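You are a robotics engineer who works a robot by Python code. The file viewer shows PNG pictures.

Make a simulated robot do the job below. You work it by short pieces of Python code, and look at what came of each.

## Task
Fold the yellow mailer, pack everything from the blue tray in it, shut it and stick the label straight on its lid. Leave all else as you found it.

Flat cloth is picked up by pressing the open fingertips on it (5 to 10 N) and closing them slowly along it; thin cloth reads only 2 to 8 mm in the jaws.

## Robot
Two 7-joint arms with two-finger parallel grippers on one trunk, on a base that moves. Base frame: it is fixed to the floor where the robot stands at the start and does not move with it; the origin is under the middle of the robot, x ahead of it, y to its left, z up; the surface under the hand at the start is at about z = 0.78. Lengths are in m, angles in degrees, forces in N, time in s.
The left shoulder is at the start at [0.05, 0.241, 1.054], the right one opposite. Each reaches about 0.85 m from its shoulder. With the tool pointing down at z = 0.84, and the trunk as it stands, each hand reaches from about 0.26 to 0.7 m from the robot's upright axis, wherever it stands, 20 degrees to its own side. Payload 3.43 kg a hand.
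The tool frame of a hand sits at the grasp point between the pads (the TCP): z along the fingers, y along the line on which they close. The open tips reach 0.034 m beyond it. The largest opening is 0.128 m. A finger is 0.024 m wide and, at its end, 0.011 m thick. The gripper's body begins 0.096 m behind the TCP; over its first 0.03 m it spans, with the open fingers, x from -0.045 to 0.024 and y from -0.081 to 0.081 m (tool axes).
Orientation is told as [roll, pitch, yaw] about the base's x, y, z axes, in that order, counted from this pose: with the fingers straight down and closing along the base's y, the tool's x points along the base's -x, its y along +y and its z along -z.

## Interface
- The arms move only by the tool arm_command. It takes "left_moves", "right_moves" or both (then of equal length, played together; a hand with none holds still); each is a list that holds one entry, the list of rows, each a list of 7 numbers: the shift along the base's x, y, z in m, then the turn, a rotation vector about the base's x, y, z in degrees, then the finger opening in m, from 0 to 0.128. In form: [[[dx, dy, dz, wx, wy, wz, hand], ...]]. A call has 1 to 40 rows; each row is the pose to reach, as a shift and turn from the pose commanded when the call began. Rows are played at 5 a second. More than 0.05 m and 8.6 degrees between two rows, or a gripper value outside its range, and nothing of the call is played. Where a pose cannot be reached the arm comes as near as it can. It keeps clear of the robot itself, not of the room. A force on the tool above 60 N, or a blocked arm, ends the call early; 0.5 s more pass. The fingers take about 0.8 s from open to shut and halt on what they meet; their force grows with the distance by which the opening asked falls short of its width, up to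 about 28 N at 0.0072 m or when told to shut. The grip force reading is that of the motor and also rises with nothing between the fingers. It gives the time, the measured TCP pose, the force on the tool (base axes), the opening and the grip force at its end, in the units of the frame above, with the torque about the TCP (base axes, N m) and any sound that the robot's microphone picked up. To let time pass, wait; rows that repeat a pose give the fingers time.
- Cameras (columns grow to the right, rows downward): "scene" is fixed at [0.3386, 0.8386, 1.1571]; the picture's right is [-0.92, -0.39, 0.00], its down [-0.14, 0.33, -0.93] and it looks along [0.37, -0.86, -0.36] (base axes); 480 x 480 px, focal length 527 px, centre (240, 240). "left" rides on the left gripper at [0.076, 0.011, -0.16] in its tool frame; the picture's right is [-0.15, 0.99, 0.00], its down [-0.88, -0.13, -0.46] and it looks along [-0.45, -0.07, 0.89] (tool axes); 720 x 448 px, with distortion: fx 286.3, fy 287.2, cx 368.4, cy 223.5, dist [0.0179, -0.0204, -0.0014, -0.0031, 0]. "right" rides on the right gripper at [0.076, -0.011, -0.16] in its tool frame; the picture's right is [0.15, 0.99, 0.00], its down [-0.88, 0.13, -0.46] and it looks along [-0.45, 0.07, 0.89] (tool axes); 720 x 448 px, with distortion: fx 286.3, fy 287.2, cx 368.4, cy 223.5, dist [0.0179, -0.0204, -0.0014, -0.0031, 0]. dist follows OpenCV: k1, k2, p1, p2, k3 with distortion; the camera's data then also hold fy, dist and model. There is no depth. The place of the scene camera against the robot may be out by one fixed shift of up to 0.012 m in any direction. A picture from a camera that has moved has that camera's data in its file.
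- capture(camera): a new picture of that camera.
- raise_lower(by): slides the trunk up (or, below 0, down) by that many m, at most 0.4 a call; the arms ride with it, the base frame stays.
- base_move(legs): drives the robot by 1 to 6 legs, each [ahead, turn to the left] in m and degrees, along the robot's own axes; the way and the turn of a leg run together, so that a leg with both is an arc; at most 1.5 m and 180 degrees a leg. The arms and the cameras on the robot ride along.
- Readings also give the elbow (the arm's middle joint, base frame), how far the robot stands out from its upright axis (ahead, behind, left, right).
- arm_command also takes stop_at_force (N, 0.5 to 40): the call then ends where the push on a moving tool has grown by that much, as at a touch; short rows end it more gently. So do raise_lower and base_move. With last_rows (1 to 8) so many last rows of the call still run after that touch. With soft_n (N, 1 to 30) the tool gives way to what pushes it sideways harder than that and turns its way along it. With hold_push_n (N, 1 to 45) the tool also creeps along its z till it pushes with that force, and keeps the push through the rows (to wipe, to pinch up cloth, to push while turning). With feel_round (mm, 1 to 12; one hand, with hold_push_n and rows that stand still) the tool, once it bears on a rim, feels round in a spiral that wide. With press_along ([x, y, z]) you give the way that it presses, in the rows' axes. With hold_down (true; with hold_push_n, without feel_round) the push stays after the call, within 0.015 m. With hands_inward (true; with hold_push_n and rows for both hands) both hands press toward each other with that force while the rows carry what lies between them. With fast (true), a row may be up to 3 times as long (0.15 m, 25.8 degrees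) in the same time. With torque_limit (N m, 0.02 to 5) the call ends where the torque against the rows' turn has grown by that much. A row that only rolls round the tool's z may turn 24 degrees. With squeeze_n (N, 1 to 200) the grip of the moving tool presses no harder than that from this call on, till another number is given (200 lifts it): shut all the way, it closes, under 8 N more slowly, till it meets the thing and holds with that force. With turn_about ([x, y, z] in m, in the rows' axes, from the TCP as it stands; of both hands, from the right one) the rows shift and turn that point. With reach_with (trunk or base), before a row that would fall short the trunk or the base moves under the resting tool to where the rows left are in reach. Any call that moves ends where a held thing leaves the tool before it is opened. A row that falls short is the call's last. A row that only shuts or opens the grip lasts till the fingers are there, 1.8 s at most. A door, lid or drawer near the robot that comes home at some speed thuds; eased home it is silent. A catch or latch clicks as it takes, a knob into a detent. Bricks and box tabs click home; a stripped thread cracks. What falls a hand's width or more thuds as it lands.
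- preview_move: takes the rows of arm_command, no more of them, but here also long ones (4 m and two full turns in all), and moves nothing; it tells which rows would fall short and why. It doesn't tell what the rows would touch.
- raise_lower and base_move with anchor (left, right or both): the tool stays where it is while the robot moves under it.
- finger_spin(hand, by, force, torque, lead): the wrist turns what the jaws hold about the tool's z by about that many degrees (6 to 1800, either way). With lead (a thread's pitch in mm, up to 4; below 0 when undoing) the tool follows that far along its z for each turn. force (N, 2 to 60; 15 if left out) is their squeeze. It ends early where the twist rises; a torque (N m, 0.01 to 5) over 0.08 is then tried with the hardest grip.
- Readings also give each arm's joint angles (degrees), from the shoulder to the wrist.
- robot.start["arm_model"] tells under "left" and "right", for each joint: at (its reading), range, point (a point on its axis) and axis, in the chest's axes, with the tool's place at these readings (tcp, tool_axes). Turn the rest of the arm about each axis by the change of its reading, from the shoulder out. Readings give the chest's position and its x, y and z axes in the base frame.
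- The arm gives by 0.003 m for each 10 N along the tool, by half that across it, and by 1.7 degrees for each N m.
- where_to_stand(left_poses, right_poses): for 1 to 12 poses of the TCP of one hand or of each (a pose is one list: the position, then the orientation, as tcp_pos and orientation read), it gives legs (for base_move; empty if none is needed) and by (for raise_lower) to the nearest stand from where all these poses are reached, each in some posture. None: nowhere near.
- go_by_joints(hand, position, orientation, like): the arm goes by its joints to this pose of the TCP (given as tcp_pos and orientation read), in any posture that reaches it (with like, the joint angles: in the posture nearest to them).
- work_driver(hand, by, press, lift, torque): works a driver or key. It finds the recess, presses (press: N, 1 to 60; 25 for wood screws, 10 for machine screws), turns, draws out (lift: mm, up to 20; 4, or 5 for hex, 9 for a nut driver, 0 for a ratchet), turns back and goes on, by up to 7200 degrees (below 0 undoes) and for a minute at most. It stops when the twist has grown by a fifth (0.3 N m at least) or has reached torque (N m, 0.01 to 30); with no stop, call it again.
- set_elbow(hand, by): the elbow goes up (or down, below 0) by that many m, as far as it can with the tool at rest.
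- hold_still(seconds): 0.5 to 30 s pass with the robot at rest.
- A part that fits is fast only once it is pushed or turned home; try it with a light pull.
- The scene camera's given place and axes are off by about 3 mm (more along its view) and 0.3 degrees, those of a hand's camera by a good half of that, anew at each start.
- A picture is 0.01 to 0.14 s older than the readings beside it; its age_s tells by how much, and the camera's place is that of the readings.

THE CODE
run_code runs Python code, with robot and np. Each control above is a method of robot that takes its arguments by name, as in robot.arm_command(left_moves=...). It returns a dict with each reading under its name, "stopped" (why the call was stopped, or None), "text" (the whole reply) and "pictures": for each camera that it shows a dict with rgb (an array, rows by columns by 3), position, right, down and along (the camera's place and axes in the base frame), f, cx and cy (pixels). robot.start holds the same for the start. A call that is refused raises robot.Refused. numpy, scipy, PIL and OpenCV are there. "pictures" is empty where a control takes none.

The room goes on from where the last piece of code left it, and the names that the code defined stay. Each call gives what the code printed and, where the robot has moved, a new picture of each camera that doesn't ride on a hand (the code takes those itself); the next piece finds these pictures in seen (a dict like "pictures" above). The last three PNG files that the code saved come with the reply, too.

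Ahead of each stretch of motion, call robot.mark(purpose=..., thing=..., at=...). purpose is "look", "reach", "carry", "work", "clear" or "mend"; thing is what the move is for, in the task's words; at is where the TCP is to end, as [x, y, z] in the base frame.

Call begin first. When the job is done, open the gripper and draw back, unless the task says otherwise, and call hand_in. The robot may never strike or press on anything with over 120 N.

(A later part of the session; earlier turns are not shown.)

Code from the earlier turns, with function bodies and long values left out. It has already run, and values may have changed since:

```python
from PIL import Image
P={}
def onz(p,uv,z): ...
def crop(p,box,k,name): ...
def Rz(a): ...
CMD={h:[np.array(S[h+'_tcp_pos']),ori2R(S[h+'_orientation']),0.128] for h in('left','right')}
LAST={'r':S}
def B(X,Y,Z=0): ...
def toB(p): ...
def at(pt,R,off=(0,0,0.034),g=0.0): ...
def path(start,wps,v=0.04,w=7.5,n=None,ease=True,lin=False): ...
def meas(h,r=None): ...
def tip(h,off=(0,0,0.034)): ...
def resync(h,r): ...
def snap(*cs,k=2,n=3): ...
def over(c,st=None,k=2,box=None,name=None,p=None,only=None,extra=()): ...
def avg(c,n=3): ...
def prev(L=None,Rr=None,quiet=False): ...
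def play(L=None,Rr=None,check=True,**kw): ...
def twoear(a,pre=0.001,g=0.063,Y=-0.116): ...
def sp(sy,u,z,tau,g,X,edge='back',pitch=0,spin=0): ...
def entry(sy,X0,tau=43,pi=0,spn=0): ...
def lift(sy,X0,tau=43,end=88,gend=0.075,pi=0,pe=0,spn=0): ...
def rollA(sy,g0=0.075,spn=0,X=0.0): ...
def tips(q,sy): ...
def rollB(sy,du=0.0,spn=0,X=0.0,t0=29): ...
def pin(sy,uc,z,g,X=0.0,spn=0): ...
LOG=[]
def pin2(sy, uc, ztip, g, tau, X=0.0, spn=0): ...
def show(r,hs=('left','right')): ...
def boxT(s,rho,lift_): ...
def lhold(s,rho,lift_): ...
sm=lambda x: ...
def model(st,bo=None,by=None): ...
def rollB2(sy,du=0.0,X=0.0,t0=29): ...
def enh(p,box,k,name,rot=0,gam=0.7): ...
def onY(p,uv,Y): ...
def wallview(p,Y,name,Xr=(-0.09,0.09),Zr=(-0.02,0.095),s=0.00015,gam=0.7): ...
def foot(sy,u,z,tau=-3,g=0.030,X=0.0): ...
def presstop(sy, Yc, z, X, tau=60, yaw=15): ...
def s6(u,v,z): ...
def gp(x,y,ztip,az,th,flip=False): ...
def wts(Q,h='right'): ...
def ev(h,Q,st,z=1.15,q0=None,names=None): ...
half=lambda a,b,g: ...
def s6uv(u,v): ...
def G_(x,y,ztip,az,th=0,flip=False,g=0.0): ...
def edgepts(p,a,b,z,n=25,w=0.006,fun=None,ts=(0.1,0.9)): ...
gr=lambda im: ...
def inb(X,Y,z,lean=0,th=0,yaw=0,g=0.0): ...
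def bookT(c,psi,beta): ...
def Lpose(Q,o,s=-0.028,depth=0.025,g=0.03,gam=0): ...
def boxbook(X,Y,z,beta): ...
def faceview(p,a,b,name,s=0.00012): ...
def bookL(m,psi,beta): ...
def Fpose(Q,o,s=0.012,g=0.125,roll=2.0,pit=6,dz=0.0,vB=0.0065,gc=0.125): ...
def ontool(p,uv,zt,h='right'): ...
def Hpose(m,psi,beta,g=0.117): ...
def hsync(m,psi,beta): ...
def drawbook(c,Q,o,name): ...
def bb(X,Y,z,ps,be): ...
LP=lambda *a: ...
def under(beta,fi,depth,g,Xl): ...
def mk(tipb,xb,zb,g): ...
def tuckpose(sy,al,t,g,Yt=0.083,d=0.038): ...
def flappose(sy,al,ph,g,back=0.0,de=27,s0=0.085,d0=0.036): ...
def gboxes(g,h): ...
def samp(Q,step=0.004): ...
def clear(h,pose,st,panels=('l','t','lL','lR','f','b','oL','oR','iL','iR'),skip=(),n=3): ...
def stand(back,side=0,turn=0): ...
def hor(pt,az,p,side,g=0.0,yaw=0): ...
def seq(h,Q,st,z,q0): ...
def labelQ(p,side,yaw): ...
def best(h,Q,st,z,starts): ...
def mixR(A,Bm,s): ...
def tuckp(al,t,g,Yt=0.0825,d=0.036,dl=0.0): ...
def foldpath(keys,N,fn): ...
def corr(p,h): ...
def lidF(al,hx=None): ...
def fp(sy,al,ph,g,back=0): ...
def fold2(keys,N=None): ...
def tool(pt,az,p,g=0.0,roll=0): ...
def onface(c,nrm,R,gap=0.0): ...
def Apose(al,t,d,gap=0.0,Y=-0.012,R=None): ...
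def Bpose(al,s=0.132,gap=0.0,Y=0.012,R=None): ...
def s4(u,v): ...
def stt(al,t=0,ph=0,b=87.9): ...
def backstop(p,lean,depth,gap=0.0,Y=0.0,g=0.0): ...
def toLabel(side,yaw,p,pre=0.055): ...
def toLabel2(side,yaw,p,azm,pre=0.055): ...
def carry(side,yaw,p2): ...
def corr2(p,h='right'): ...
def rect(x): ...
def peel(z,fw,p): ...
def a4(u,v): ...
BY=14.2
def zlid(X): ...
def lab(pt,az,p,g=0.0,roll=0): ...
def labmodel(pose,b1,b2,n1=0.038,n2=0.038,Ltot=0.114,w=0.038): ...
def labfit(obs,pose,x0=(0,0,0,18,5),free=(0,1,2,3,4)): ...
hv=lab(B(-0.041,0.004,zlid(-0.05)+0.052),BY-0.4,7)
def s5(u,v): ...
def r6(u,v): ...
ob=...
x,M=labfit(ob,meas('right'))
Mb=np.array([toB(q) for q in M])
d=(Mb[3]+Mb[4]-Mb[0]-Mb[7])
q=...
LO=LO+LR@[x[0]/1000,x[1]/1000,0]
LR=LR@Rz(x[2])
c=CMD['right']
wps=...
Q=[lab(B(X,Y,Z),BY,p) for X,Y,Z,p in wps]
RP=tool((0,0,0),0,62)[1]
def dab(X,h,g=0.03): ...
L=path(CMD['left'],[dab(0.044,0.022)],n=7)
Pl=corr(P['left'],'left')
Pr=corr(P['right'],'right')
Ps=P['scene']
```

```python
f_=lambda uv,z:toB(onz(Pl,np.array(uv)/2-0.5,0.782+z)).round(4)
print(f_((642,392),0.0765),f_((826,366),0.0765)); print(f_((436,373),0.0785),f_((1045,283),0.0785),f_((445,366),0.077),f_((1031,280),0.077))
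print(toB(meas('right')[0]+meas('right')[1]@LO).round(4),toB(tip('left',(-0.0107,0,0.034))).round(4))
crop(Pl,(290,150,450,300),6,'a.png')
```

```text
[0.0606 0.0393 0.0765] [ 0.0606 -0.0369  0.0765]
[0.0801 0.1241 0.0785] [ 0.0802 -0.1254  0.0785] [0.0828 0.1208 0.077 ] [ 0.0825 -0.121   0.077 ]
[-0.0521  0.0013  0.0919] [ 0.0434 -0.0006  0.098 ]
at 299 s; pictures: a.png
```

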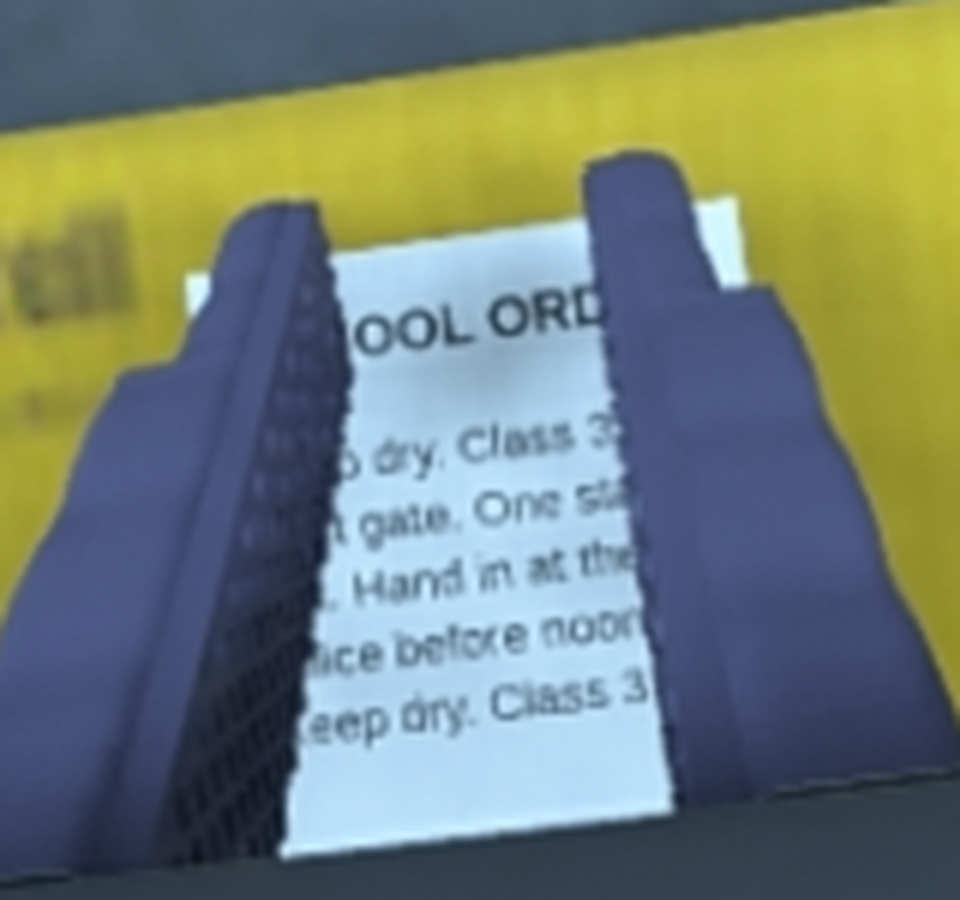

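```python
robot.mark(purpose='work',thing='press the label onto the mailer lid',at=[float(x) for x in dab(0.043,0)[0]])
r=play([dab(0.043,h) for h in(0.016,0.011,0.006,0.002,-0.001,-0.004,-0.007,-0.010)],None,stop_at_force=7)
print(toB(tip('left',(-0.0107,0,0.034))).round(4),r['right_contact_force'])
snap('right'); P['scene']=avg('scene',4)
crop(P['scene'],(120,180,320,310),5,'scene.png'); crop(P['right'],(320,40,460,220),6,'right.png')
```

```text
t 301.0 stopped: stopped in row 8 (left hand): the force on the tool changed by as much as was asked; the commanded pose now lies on the row's line, as far along as the tool got
  left [0.7237, 0.1553, 0.8918] [0.0, 28.1, -165.9] F [-0.4, -0.8, 1.7] M [0.0, 0.0, 0.01] open 0.0303 0.0 q [98, -2, -122, 48, -86, 55, 55]
  > stopped in row 8 (left hand): the force on the tool changed by as much as was asked; the commanded pose now lies on the row's line, as far along as the tool got
[ 0.0423 -0.0015  0.0748] [-1.7, -1.5, 0.6]
at 301 s; pictures: scene, scene.png, right.png
```

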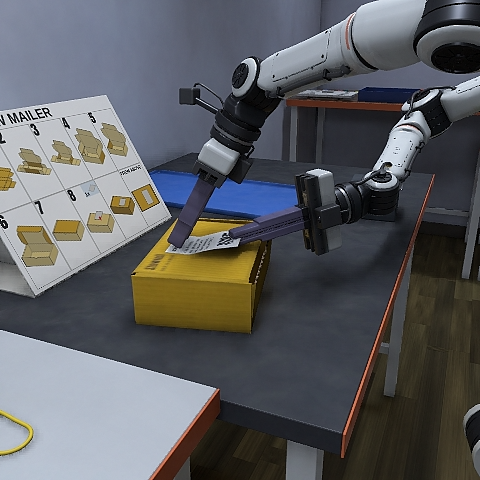

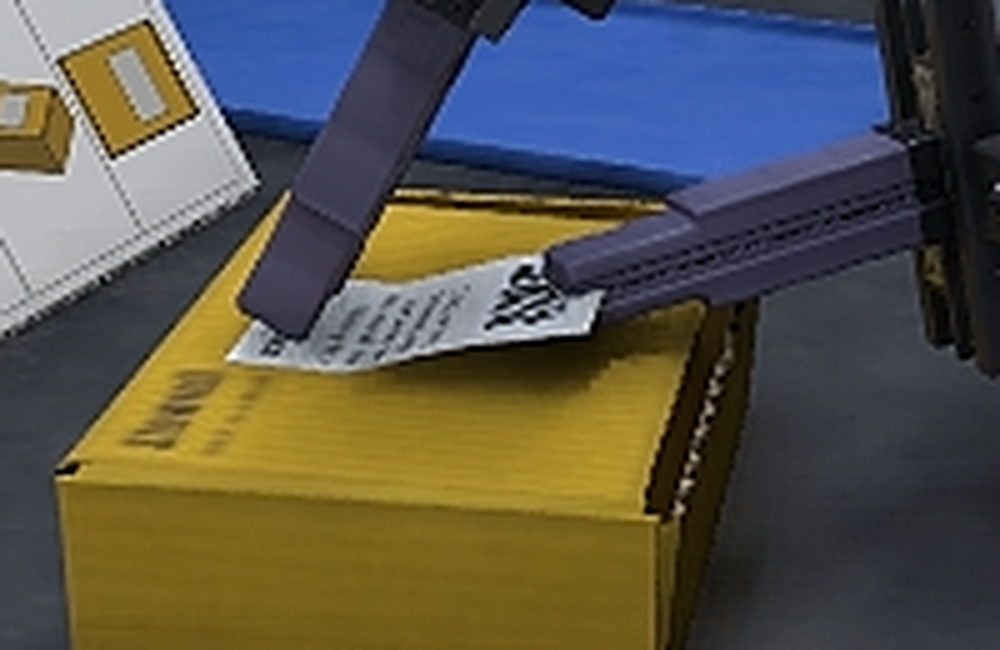

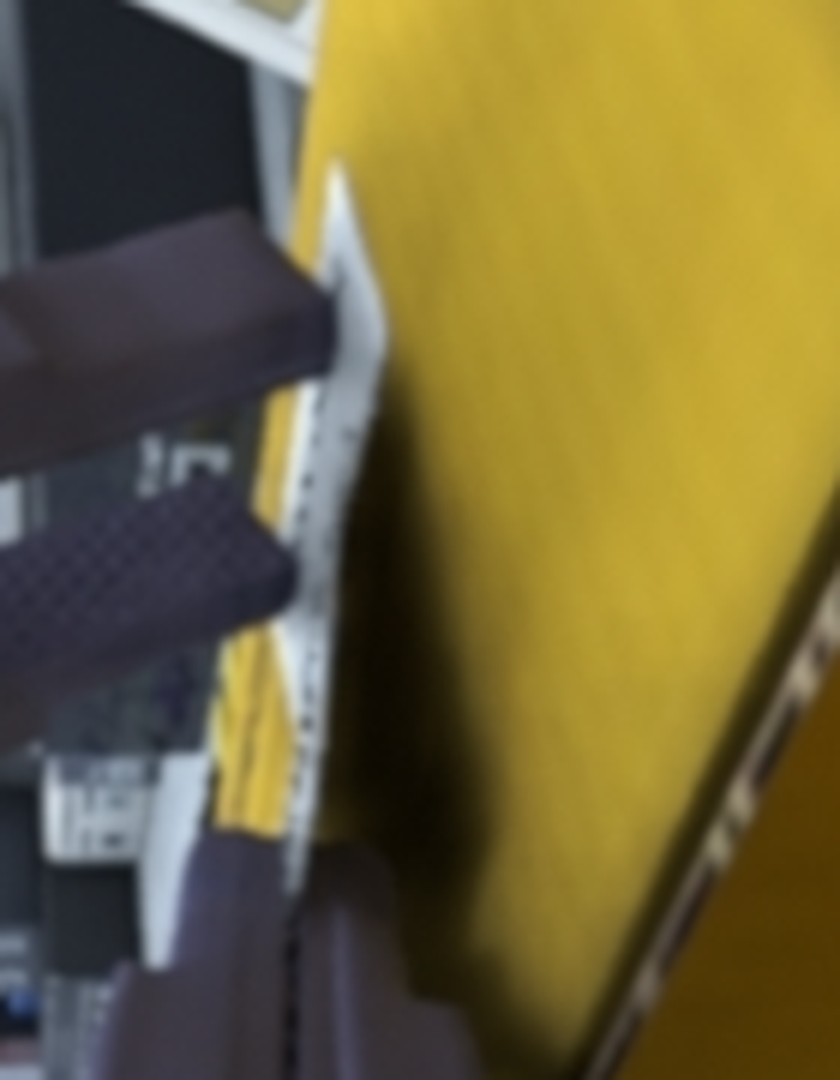

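```python
print(CMD['left'][0]-meas('left')[0])
cl=CMD['left']; c=CMD['right']; z=c[1][:,2]
hold=(cl[0]-[0,0,0.002],cl[1],0.03)
o=(c[0],c[1],0.006); zh=np.array([z[0],z[1],0]); zh/=np.linalg.norm(zh)
fin=(c[0]+Rz(BY)@[-0.088,-0.115,0.035],c[1],0.05)
Q=path(o,[(c[0]-0.014*zh+[0,0,0.0012],c[1],0.006,0.008),(c[0]-0.032*zh+[0,0,0.004],c[1],0.006,0.016),(c[0]+Rz(BY)@[-0.06,-0.05,0.02],c[1],0.016,0.03),fin])
print([clear('right',q,stt(-1.5,85,90),panels=('l','f','oR','iR'),n=1)[0][0] for q in [o]+Q])
robot.mark(purpose='clear',thing='label',at=[float(x) for x in fin[0]])
r=play([hold]*(len(Q)+3),[(c[0],c[1],0.0),o,o]+Q)
snap('right','left'); P['scene']=avg('scene',4)
crop(P['scene'],(120,180,320,310),5,'scene.png')
```

```text
[0. 0. 0.]
[5.6, 5.8, 5.7, 5.8, 11.0, 14.2, 23.7, 36.0, 42.3]
t 304.1 stopped: None
  left [0.7241, 0.1555, 0.8917] [0.1, 28.0, -165.9] F [-2.3, -0.4, 3.9] M [0.02, 0.03, 0.03] open 0.0299 0.2 q [98, -2, -122, 47, -85, 55, 55]
  right [0.5724, -0.0142, 0.913] [-80.4, -5.4, 133.8] F [-0.3, 0.4, -0.4] M [0.01, -0.01, 0.01] open 0.0495 0.1 q [61, 56, -99, 122, -38, -40, 22]
at 304 s; pictures: scene, right.png, left.png, scene.png
```

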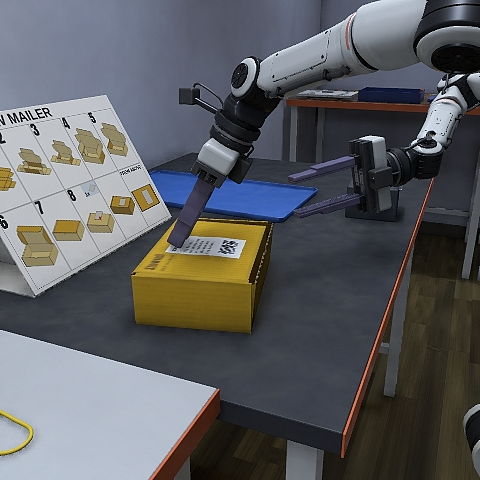

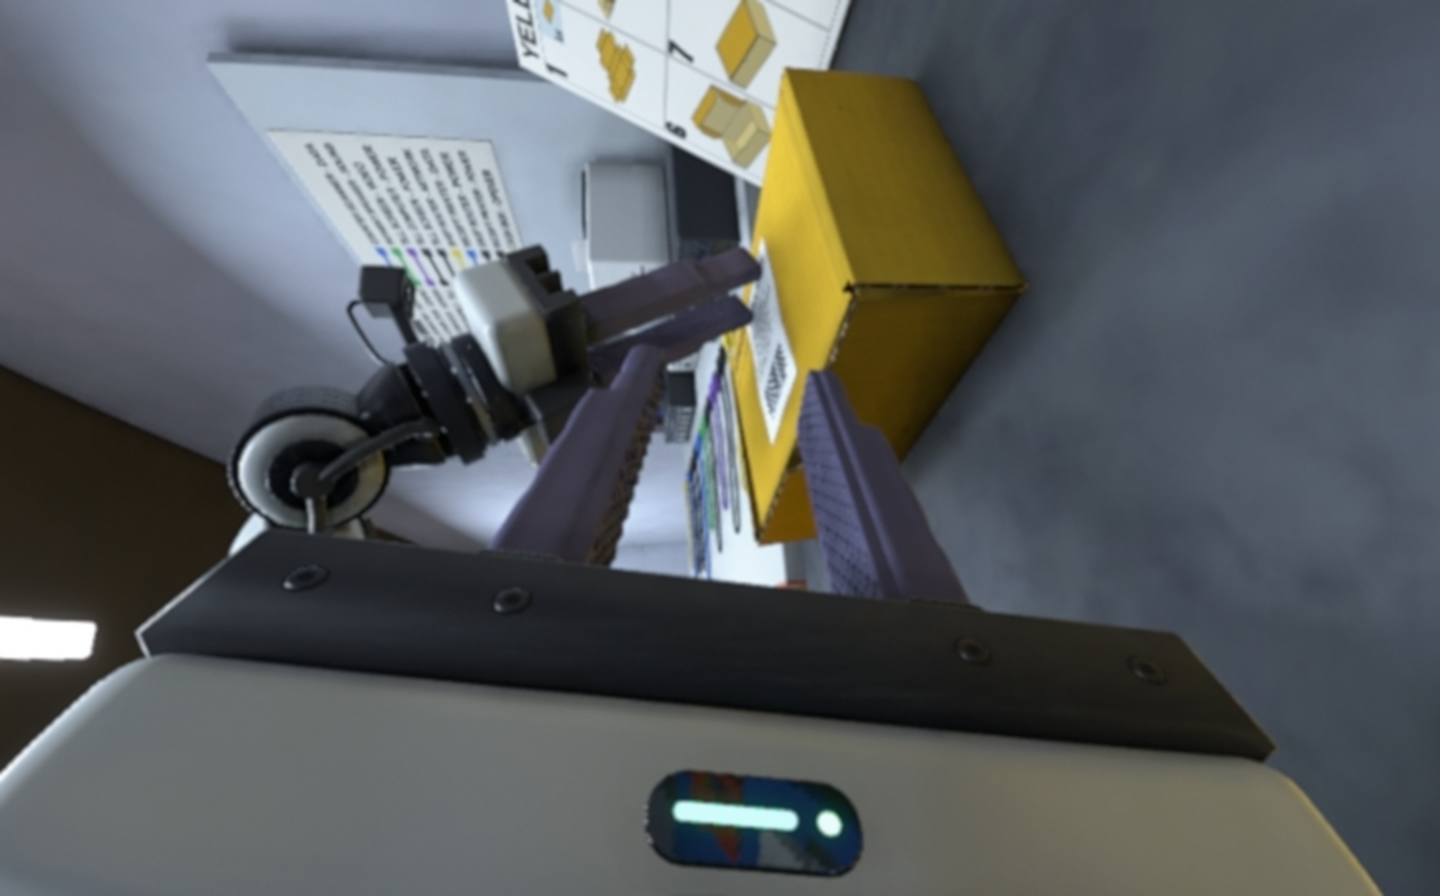

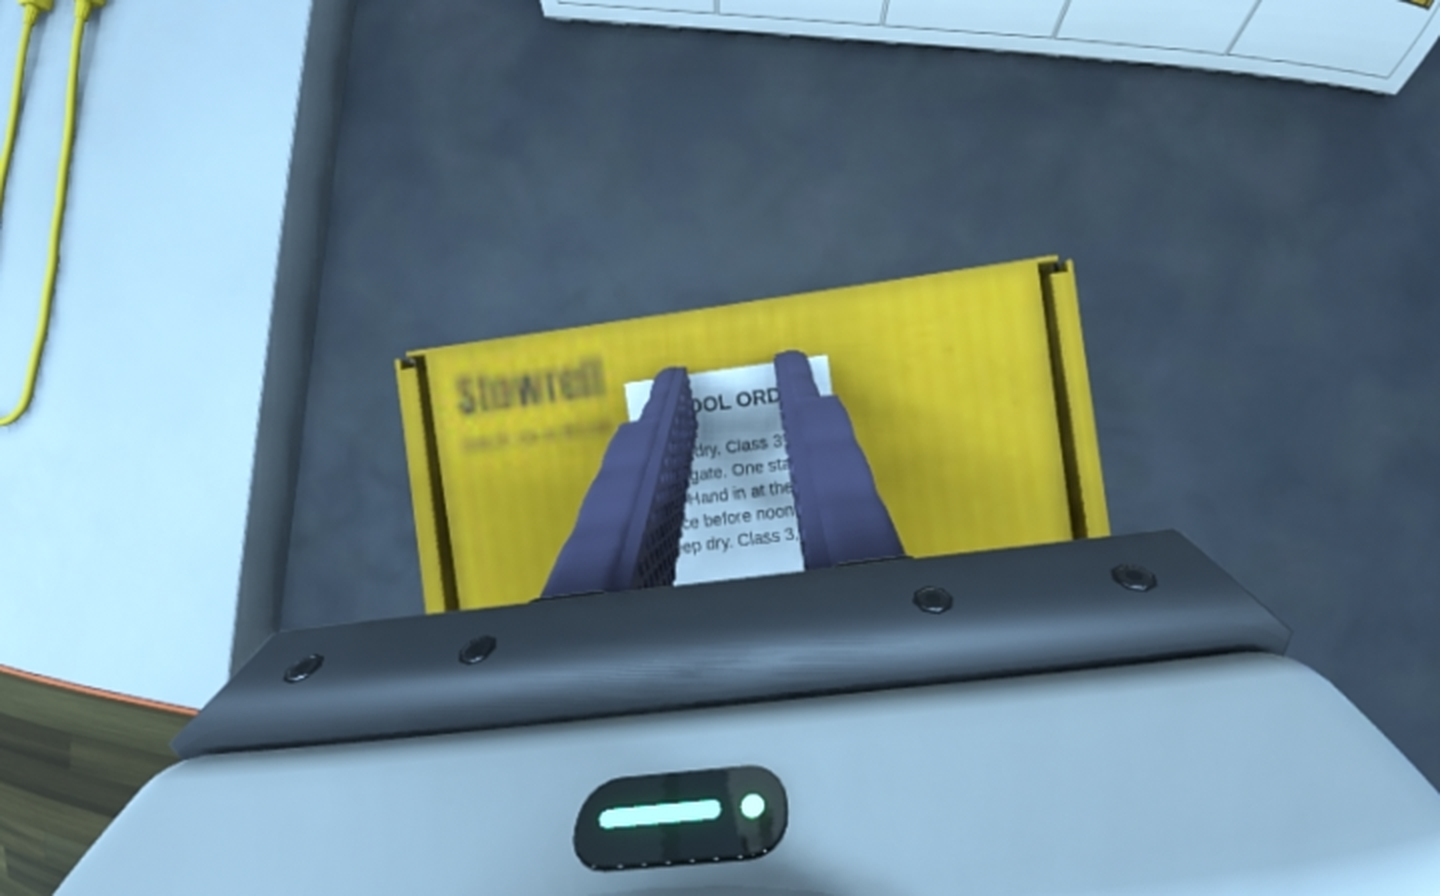

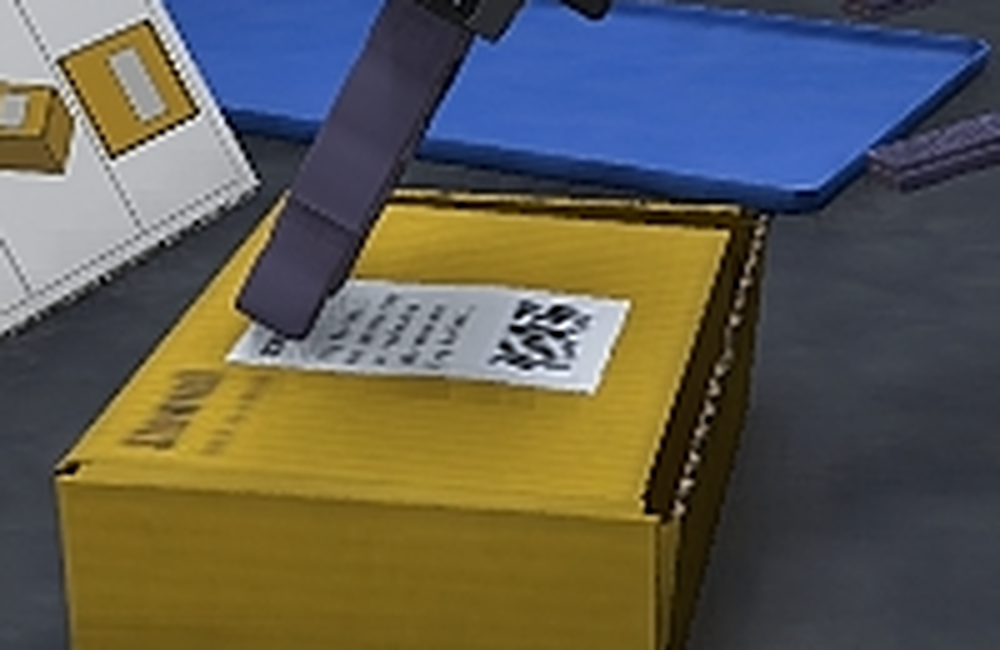

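```python
robot.mark(purpose='work',thing='press the label onto the mailer lid',at=[float(x) for x in dab(-0.034,0)[0]])
L=[dab(0.043,0.002),dab(0.034,0.008),dab(0.014,0.008),dab(0.004,0.003),dab(0.003,-0.003),dab(0.002,-0.0075),dab(0.002,-0.0075)]
r=play(L,None); print(toB(tip('left',(-0.0107,0,0.034))).round(4))
P['scene']=avg('scene',4); crop(P['scene'],(120,180,320,310),5,'a.png')
L=[dab(0.003,0.001),dab(-0.005,0.007),dab(-0.024,0.007),dab(-0.033,0.002),dab(-0.034,-0.004),dab(-0.035,-0.008),dab(-0.035,-0.008)]
r=play(L,None); print(toB(tip('left',(-0.0107,0,0.034))).round(4))
P['scene']=avg('scene',4); crop(P['scene'],(120,180,320,310),5,'b.png'); P['right']=avg('right',4); crop(P['right'],(330,90,450,250),6,'c.png')
```

```text
t 305.6 stopped: None
  left [0.6861, 0.1465, 0.8919] [-0.1, 28.6, -165.4] F [1.9, -0.1, 9.9] M [0.13, -0.09, 0.0] open 0.0299 0.1 q [103, 3, -124, 64, -90, 53, 68]
  ! left off the aim by [0.0015 0.0006 0.0076] 0.8
[ 0.004  -0.0007  0.0749]
t 307.2 stopped: None
  left [0.6505, 0.1378, 0.8904] [-0.1, 28.6, -165.3] F [1.2, 1.2, 10.8] M [0.09, -0.07, 0.03] open 0.0299 0.0 q [106, 5, -126, 76, -95, 53, 78]
  ! left off the aim by [0.0018 0.001  0.0076] 0.8
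[-0.0327 -0.0003  0.0734]
at 307 s; pictures: scene, a.png, b.png, c.png
```

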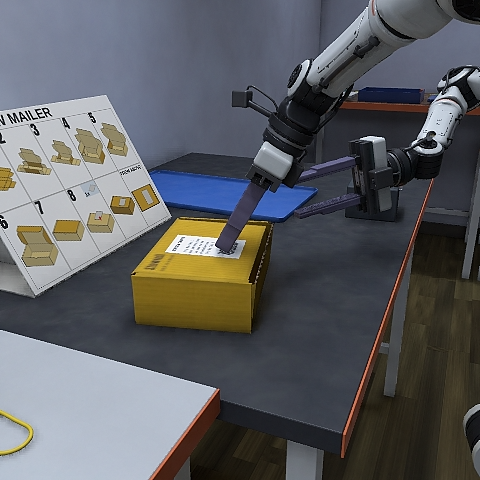

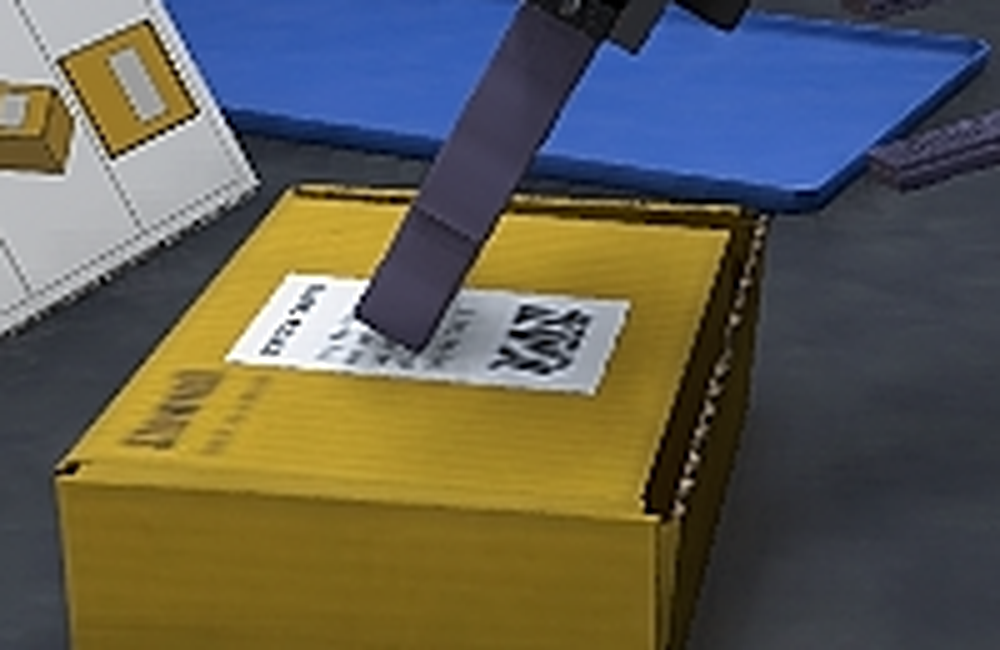

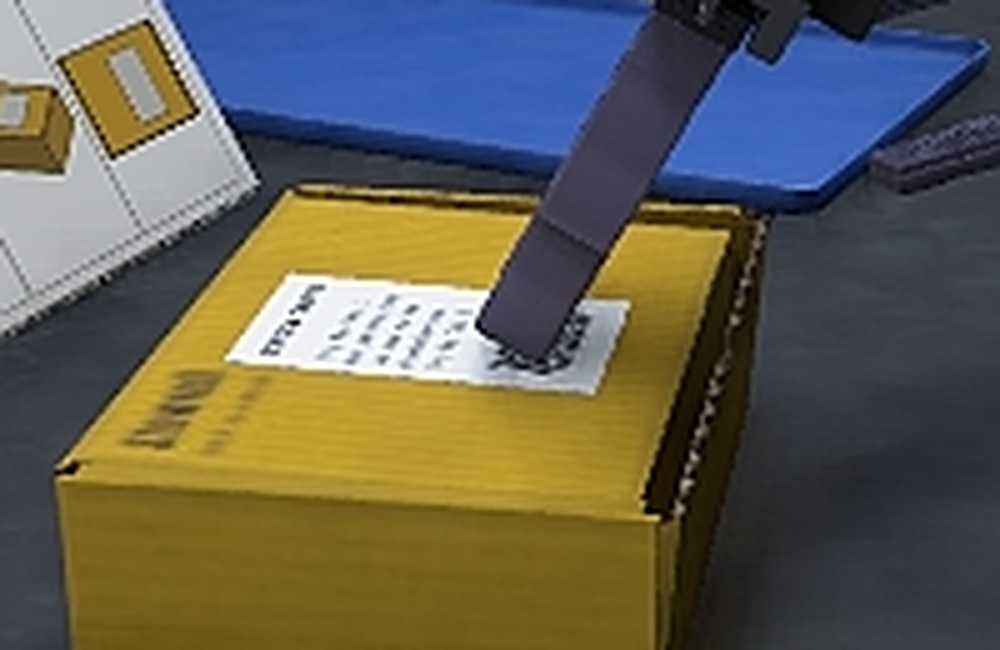

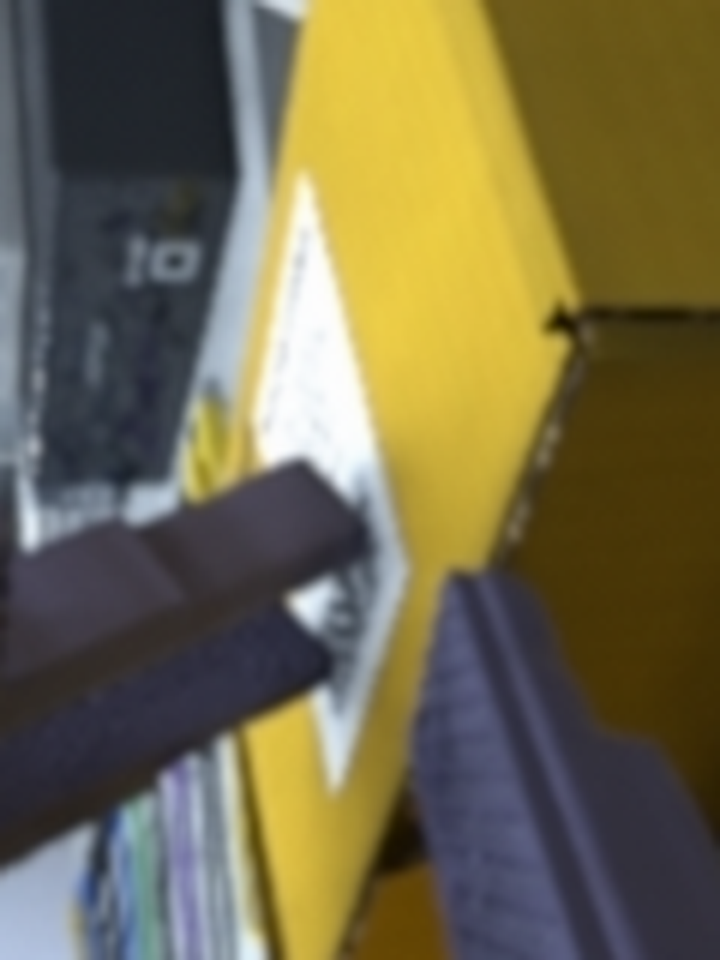

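```python
cl=CMD['left']; c=CMD['right']
L=path(cl,[dab(-0.037,0.012)+(0.015,),at(B(-0.075,0.012,0.20),RP,g=0.11)])
Q=path(c,[(c[0]+Rz(BY)@[-0.02,-0.055,0.035],c[1],0.08)],n=len(L))
robot.mark(purpose='clear',thing='finished mailer',at=[float(x) for x in L[-1][0]])
r=play(L,Q)
snap('scene','left','right')
```

```text
t 308.9 stopped: None
  left [0.599, 0.1384, 1.0134] [-0.2, 28.0, -165.6] F [-0.2, -0.9, 0.1] M [0.01, -0.01, -0.03] open 0.1103 0.1 q [122, 13, -119, 90, -85, 63, 77]
  right [0.5652, -0.0716, 0.9485] [-80.1, -5.5, 133.7] F [0.3, -0.1, 0.0] M [0.0, 0.0, -0.01] open 0.0797 0.0 q [63, 70, -97, 130, -39, -32, 23]
at 309 s; pictures: scene, scene.png, left.png, right.png
```

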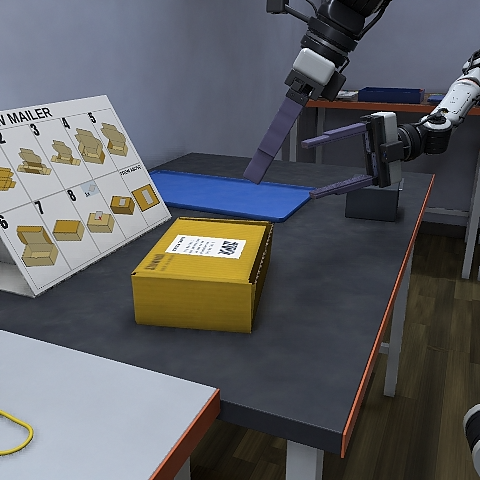

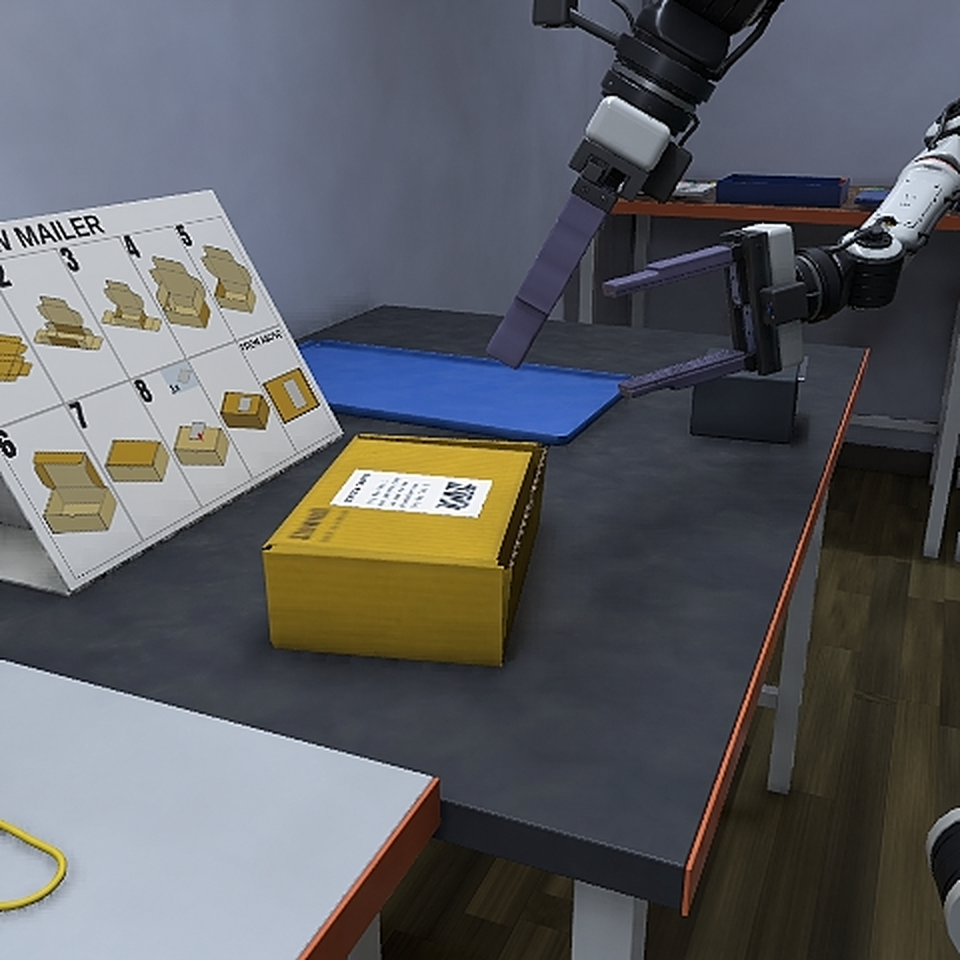

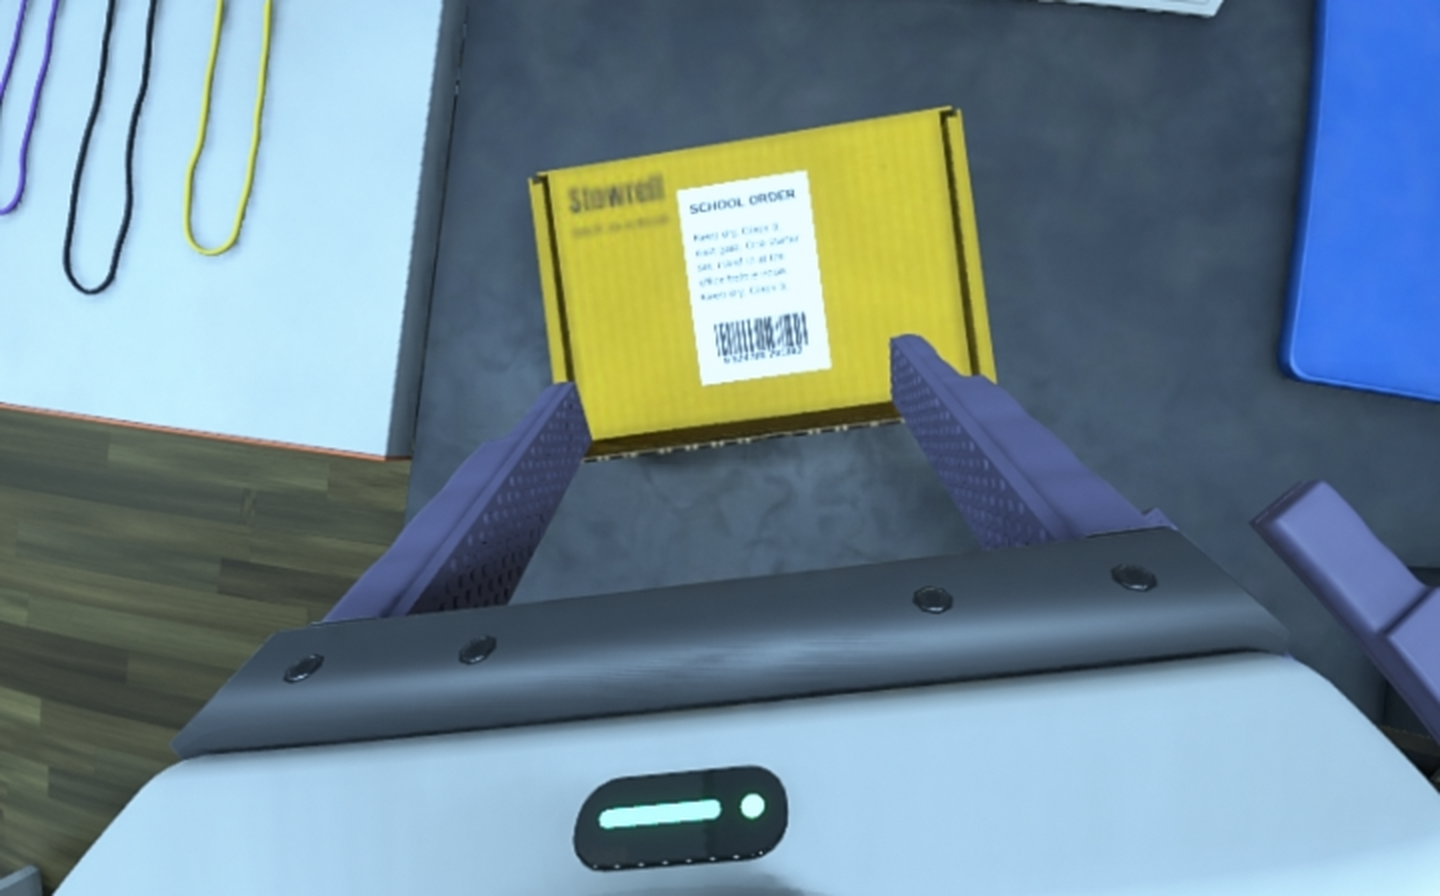

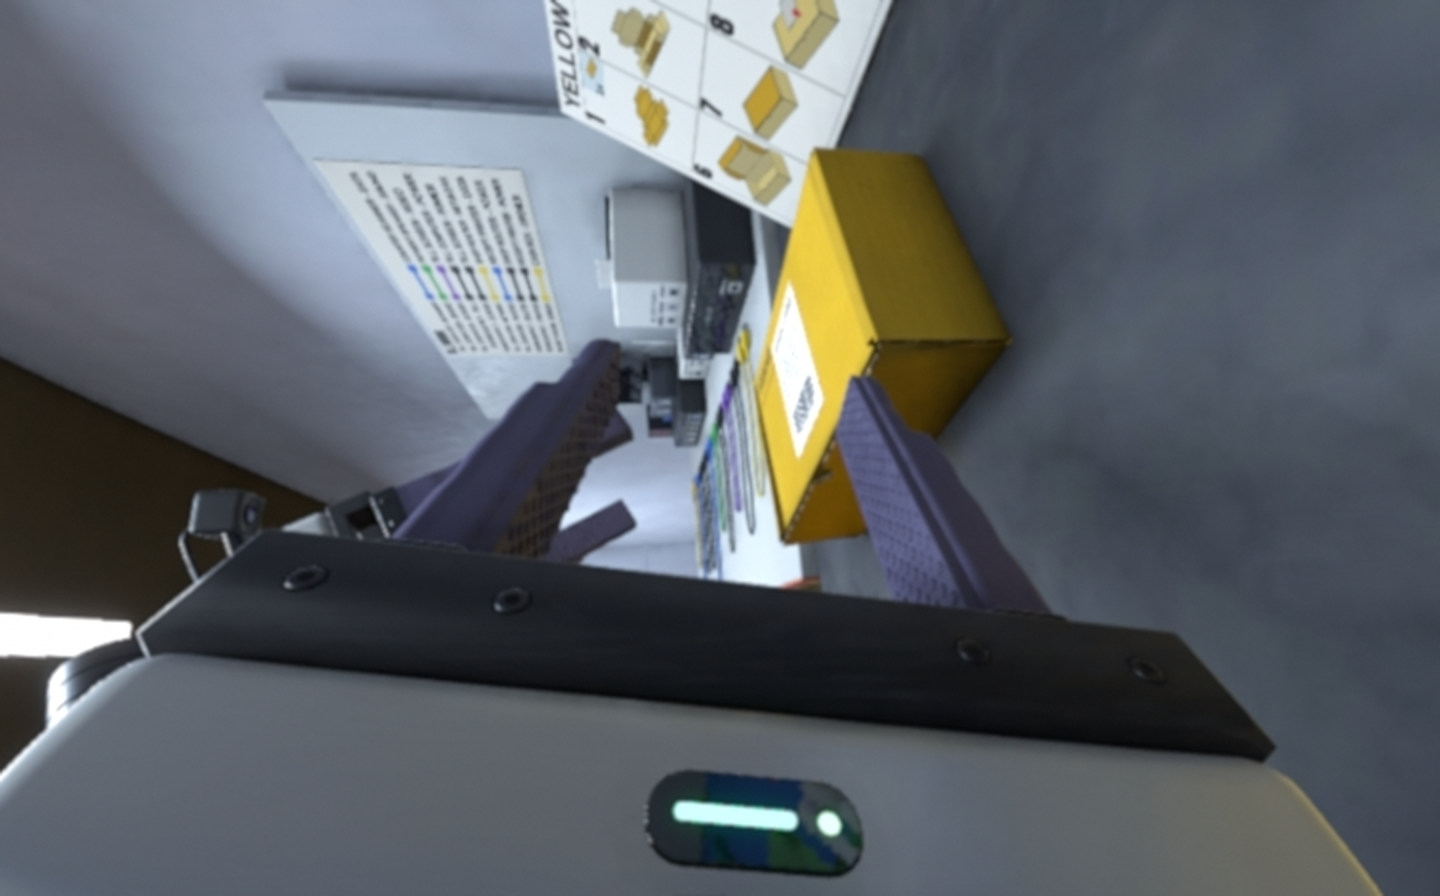

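```python
Pl=corr(P['left'],'left')
f_=lambda uv,z:toB(onz(Pl,np.array(uv)/2-0.5,0.782+z))
q=np.array([f_((676,191),0.0763),f_((807,170),0.0763),f_((831,368),0.0735),f_((702,385),0.0735)]); print(q.round(4),'centre',q.mean(0).round(4))
d=q[0]+q[1]-q[2]-q[3]; print('label yaw',np.degrees(np.arctan2(d[1],d[0])))
a,b=f_((536,173),0.077),f_((952,107),0.077); print('hinge',a.round(4),b.round(4),np.degrees(np.arctan2(-(a-b)[0],(a-b)[1])))
s0=Image.fromarray(robot.start['pictures']['scene']['rgb']).resize((720,720),Image.LANCZOS); s1=Image.fromarray(P['scene']['rgb']).resize((720,720),Image.LANCZOS)
im=Image.new('RGB',(1440,720)); im.paste(s0,(0,0)); im.paste(s1,(720,0)); im.save('a.png')
crop(Pl,(250,40,520,250),5,'b.png')
print([l for t in LOG for l in t.split('\n') if 'heard' in l])
```

```text
[[ 0.061   0.039   0.0763]
 [ 0.0612 -0.038   0.0763]
 [-0.0532 -0.0375  0.0735]
 [-0.0529  0.0384  0.0735]] centre [0.004  0.0005 0.0749]
label yaw 0.01668029726727858
hinge [0.0841 0.1204 0.077 ] [ 0.0832 -0.1233  0.077 ] -0.20866609904959854
['heard: click, click', 'heard: click, click', 'heard: click, click', 'heard: click, click']
at 309 s; pictures: a.png, b.png
```

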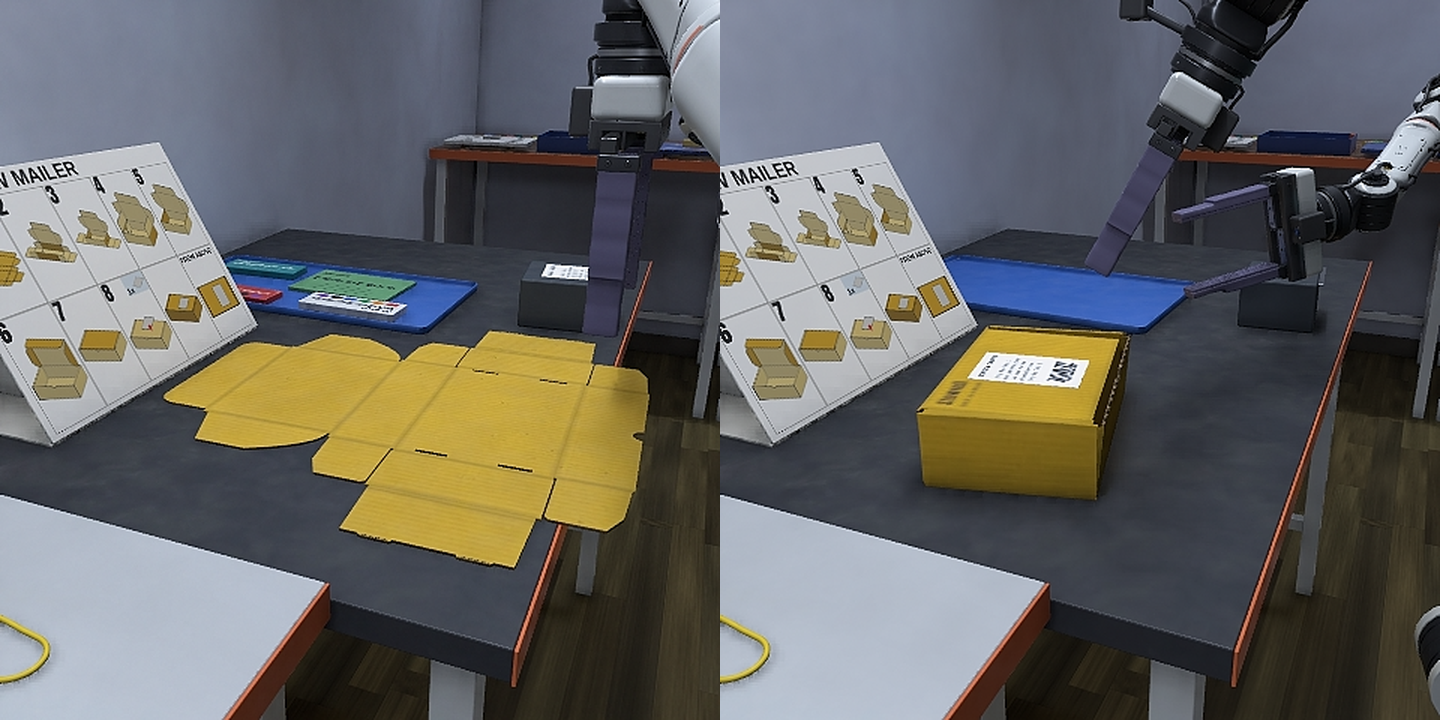

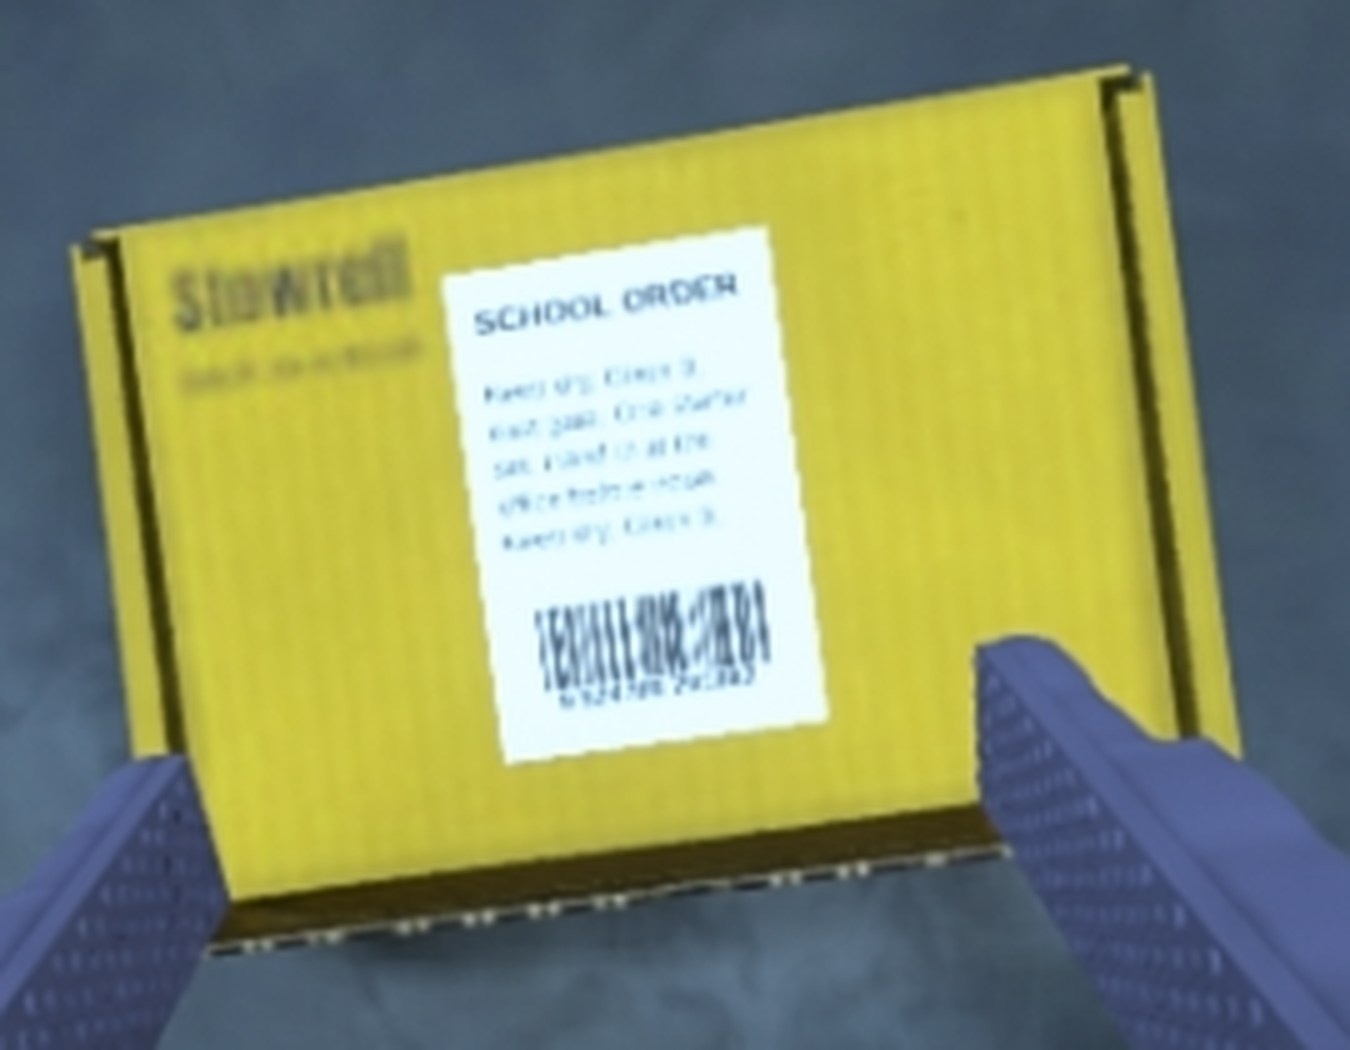

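Request:
hand_in()

```text
Handed in.
```

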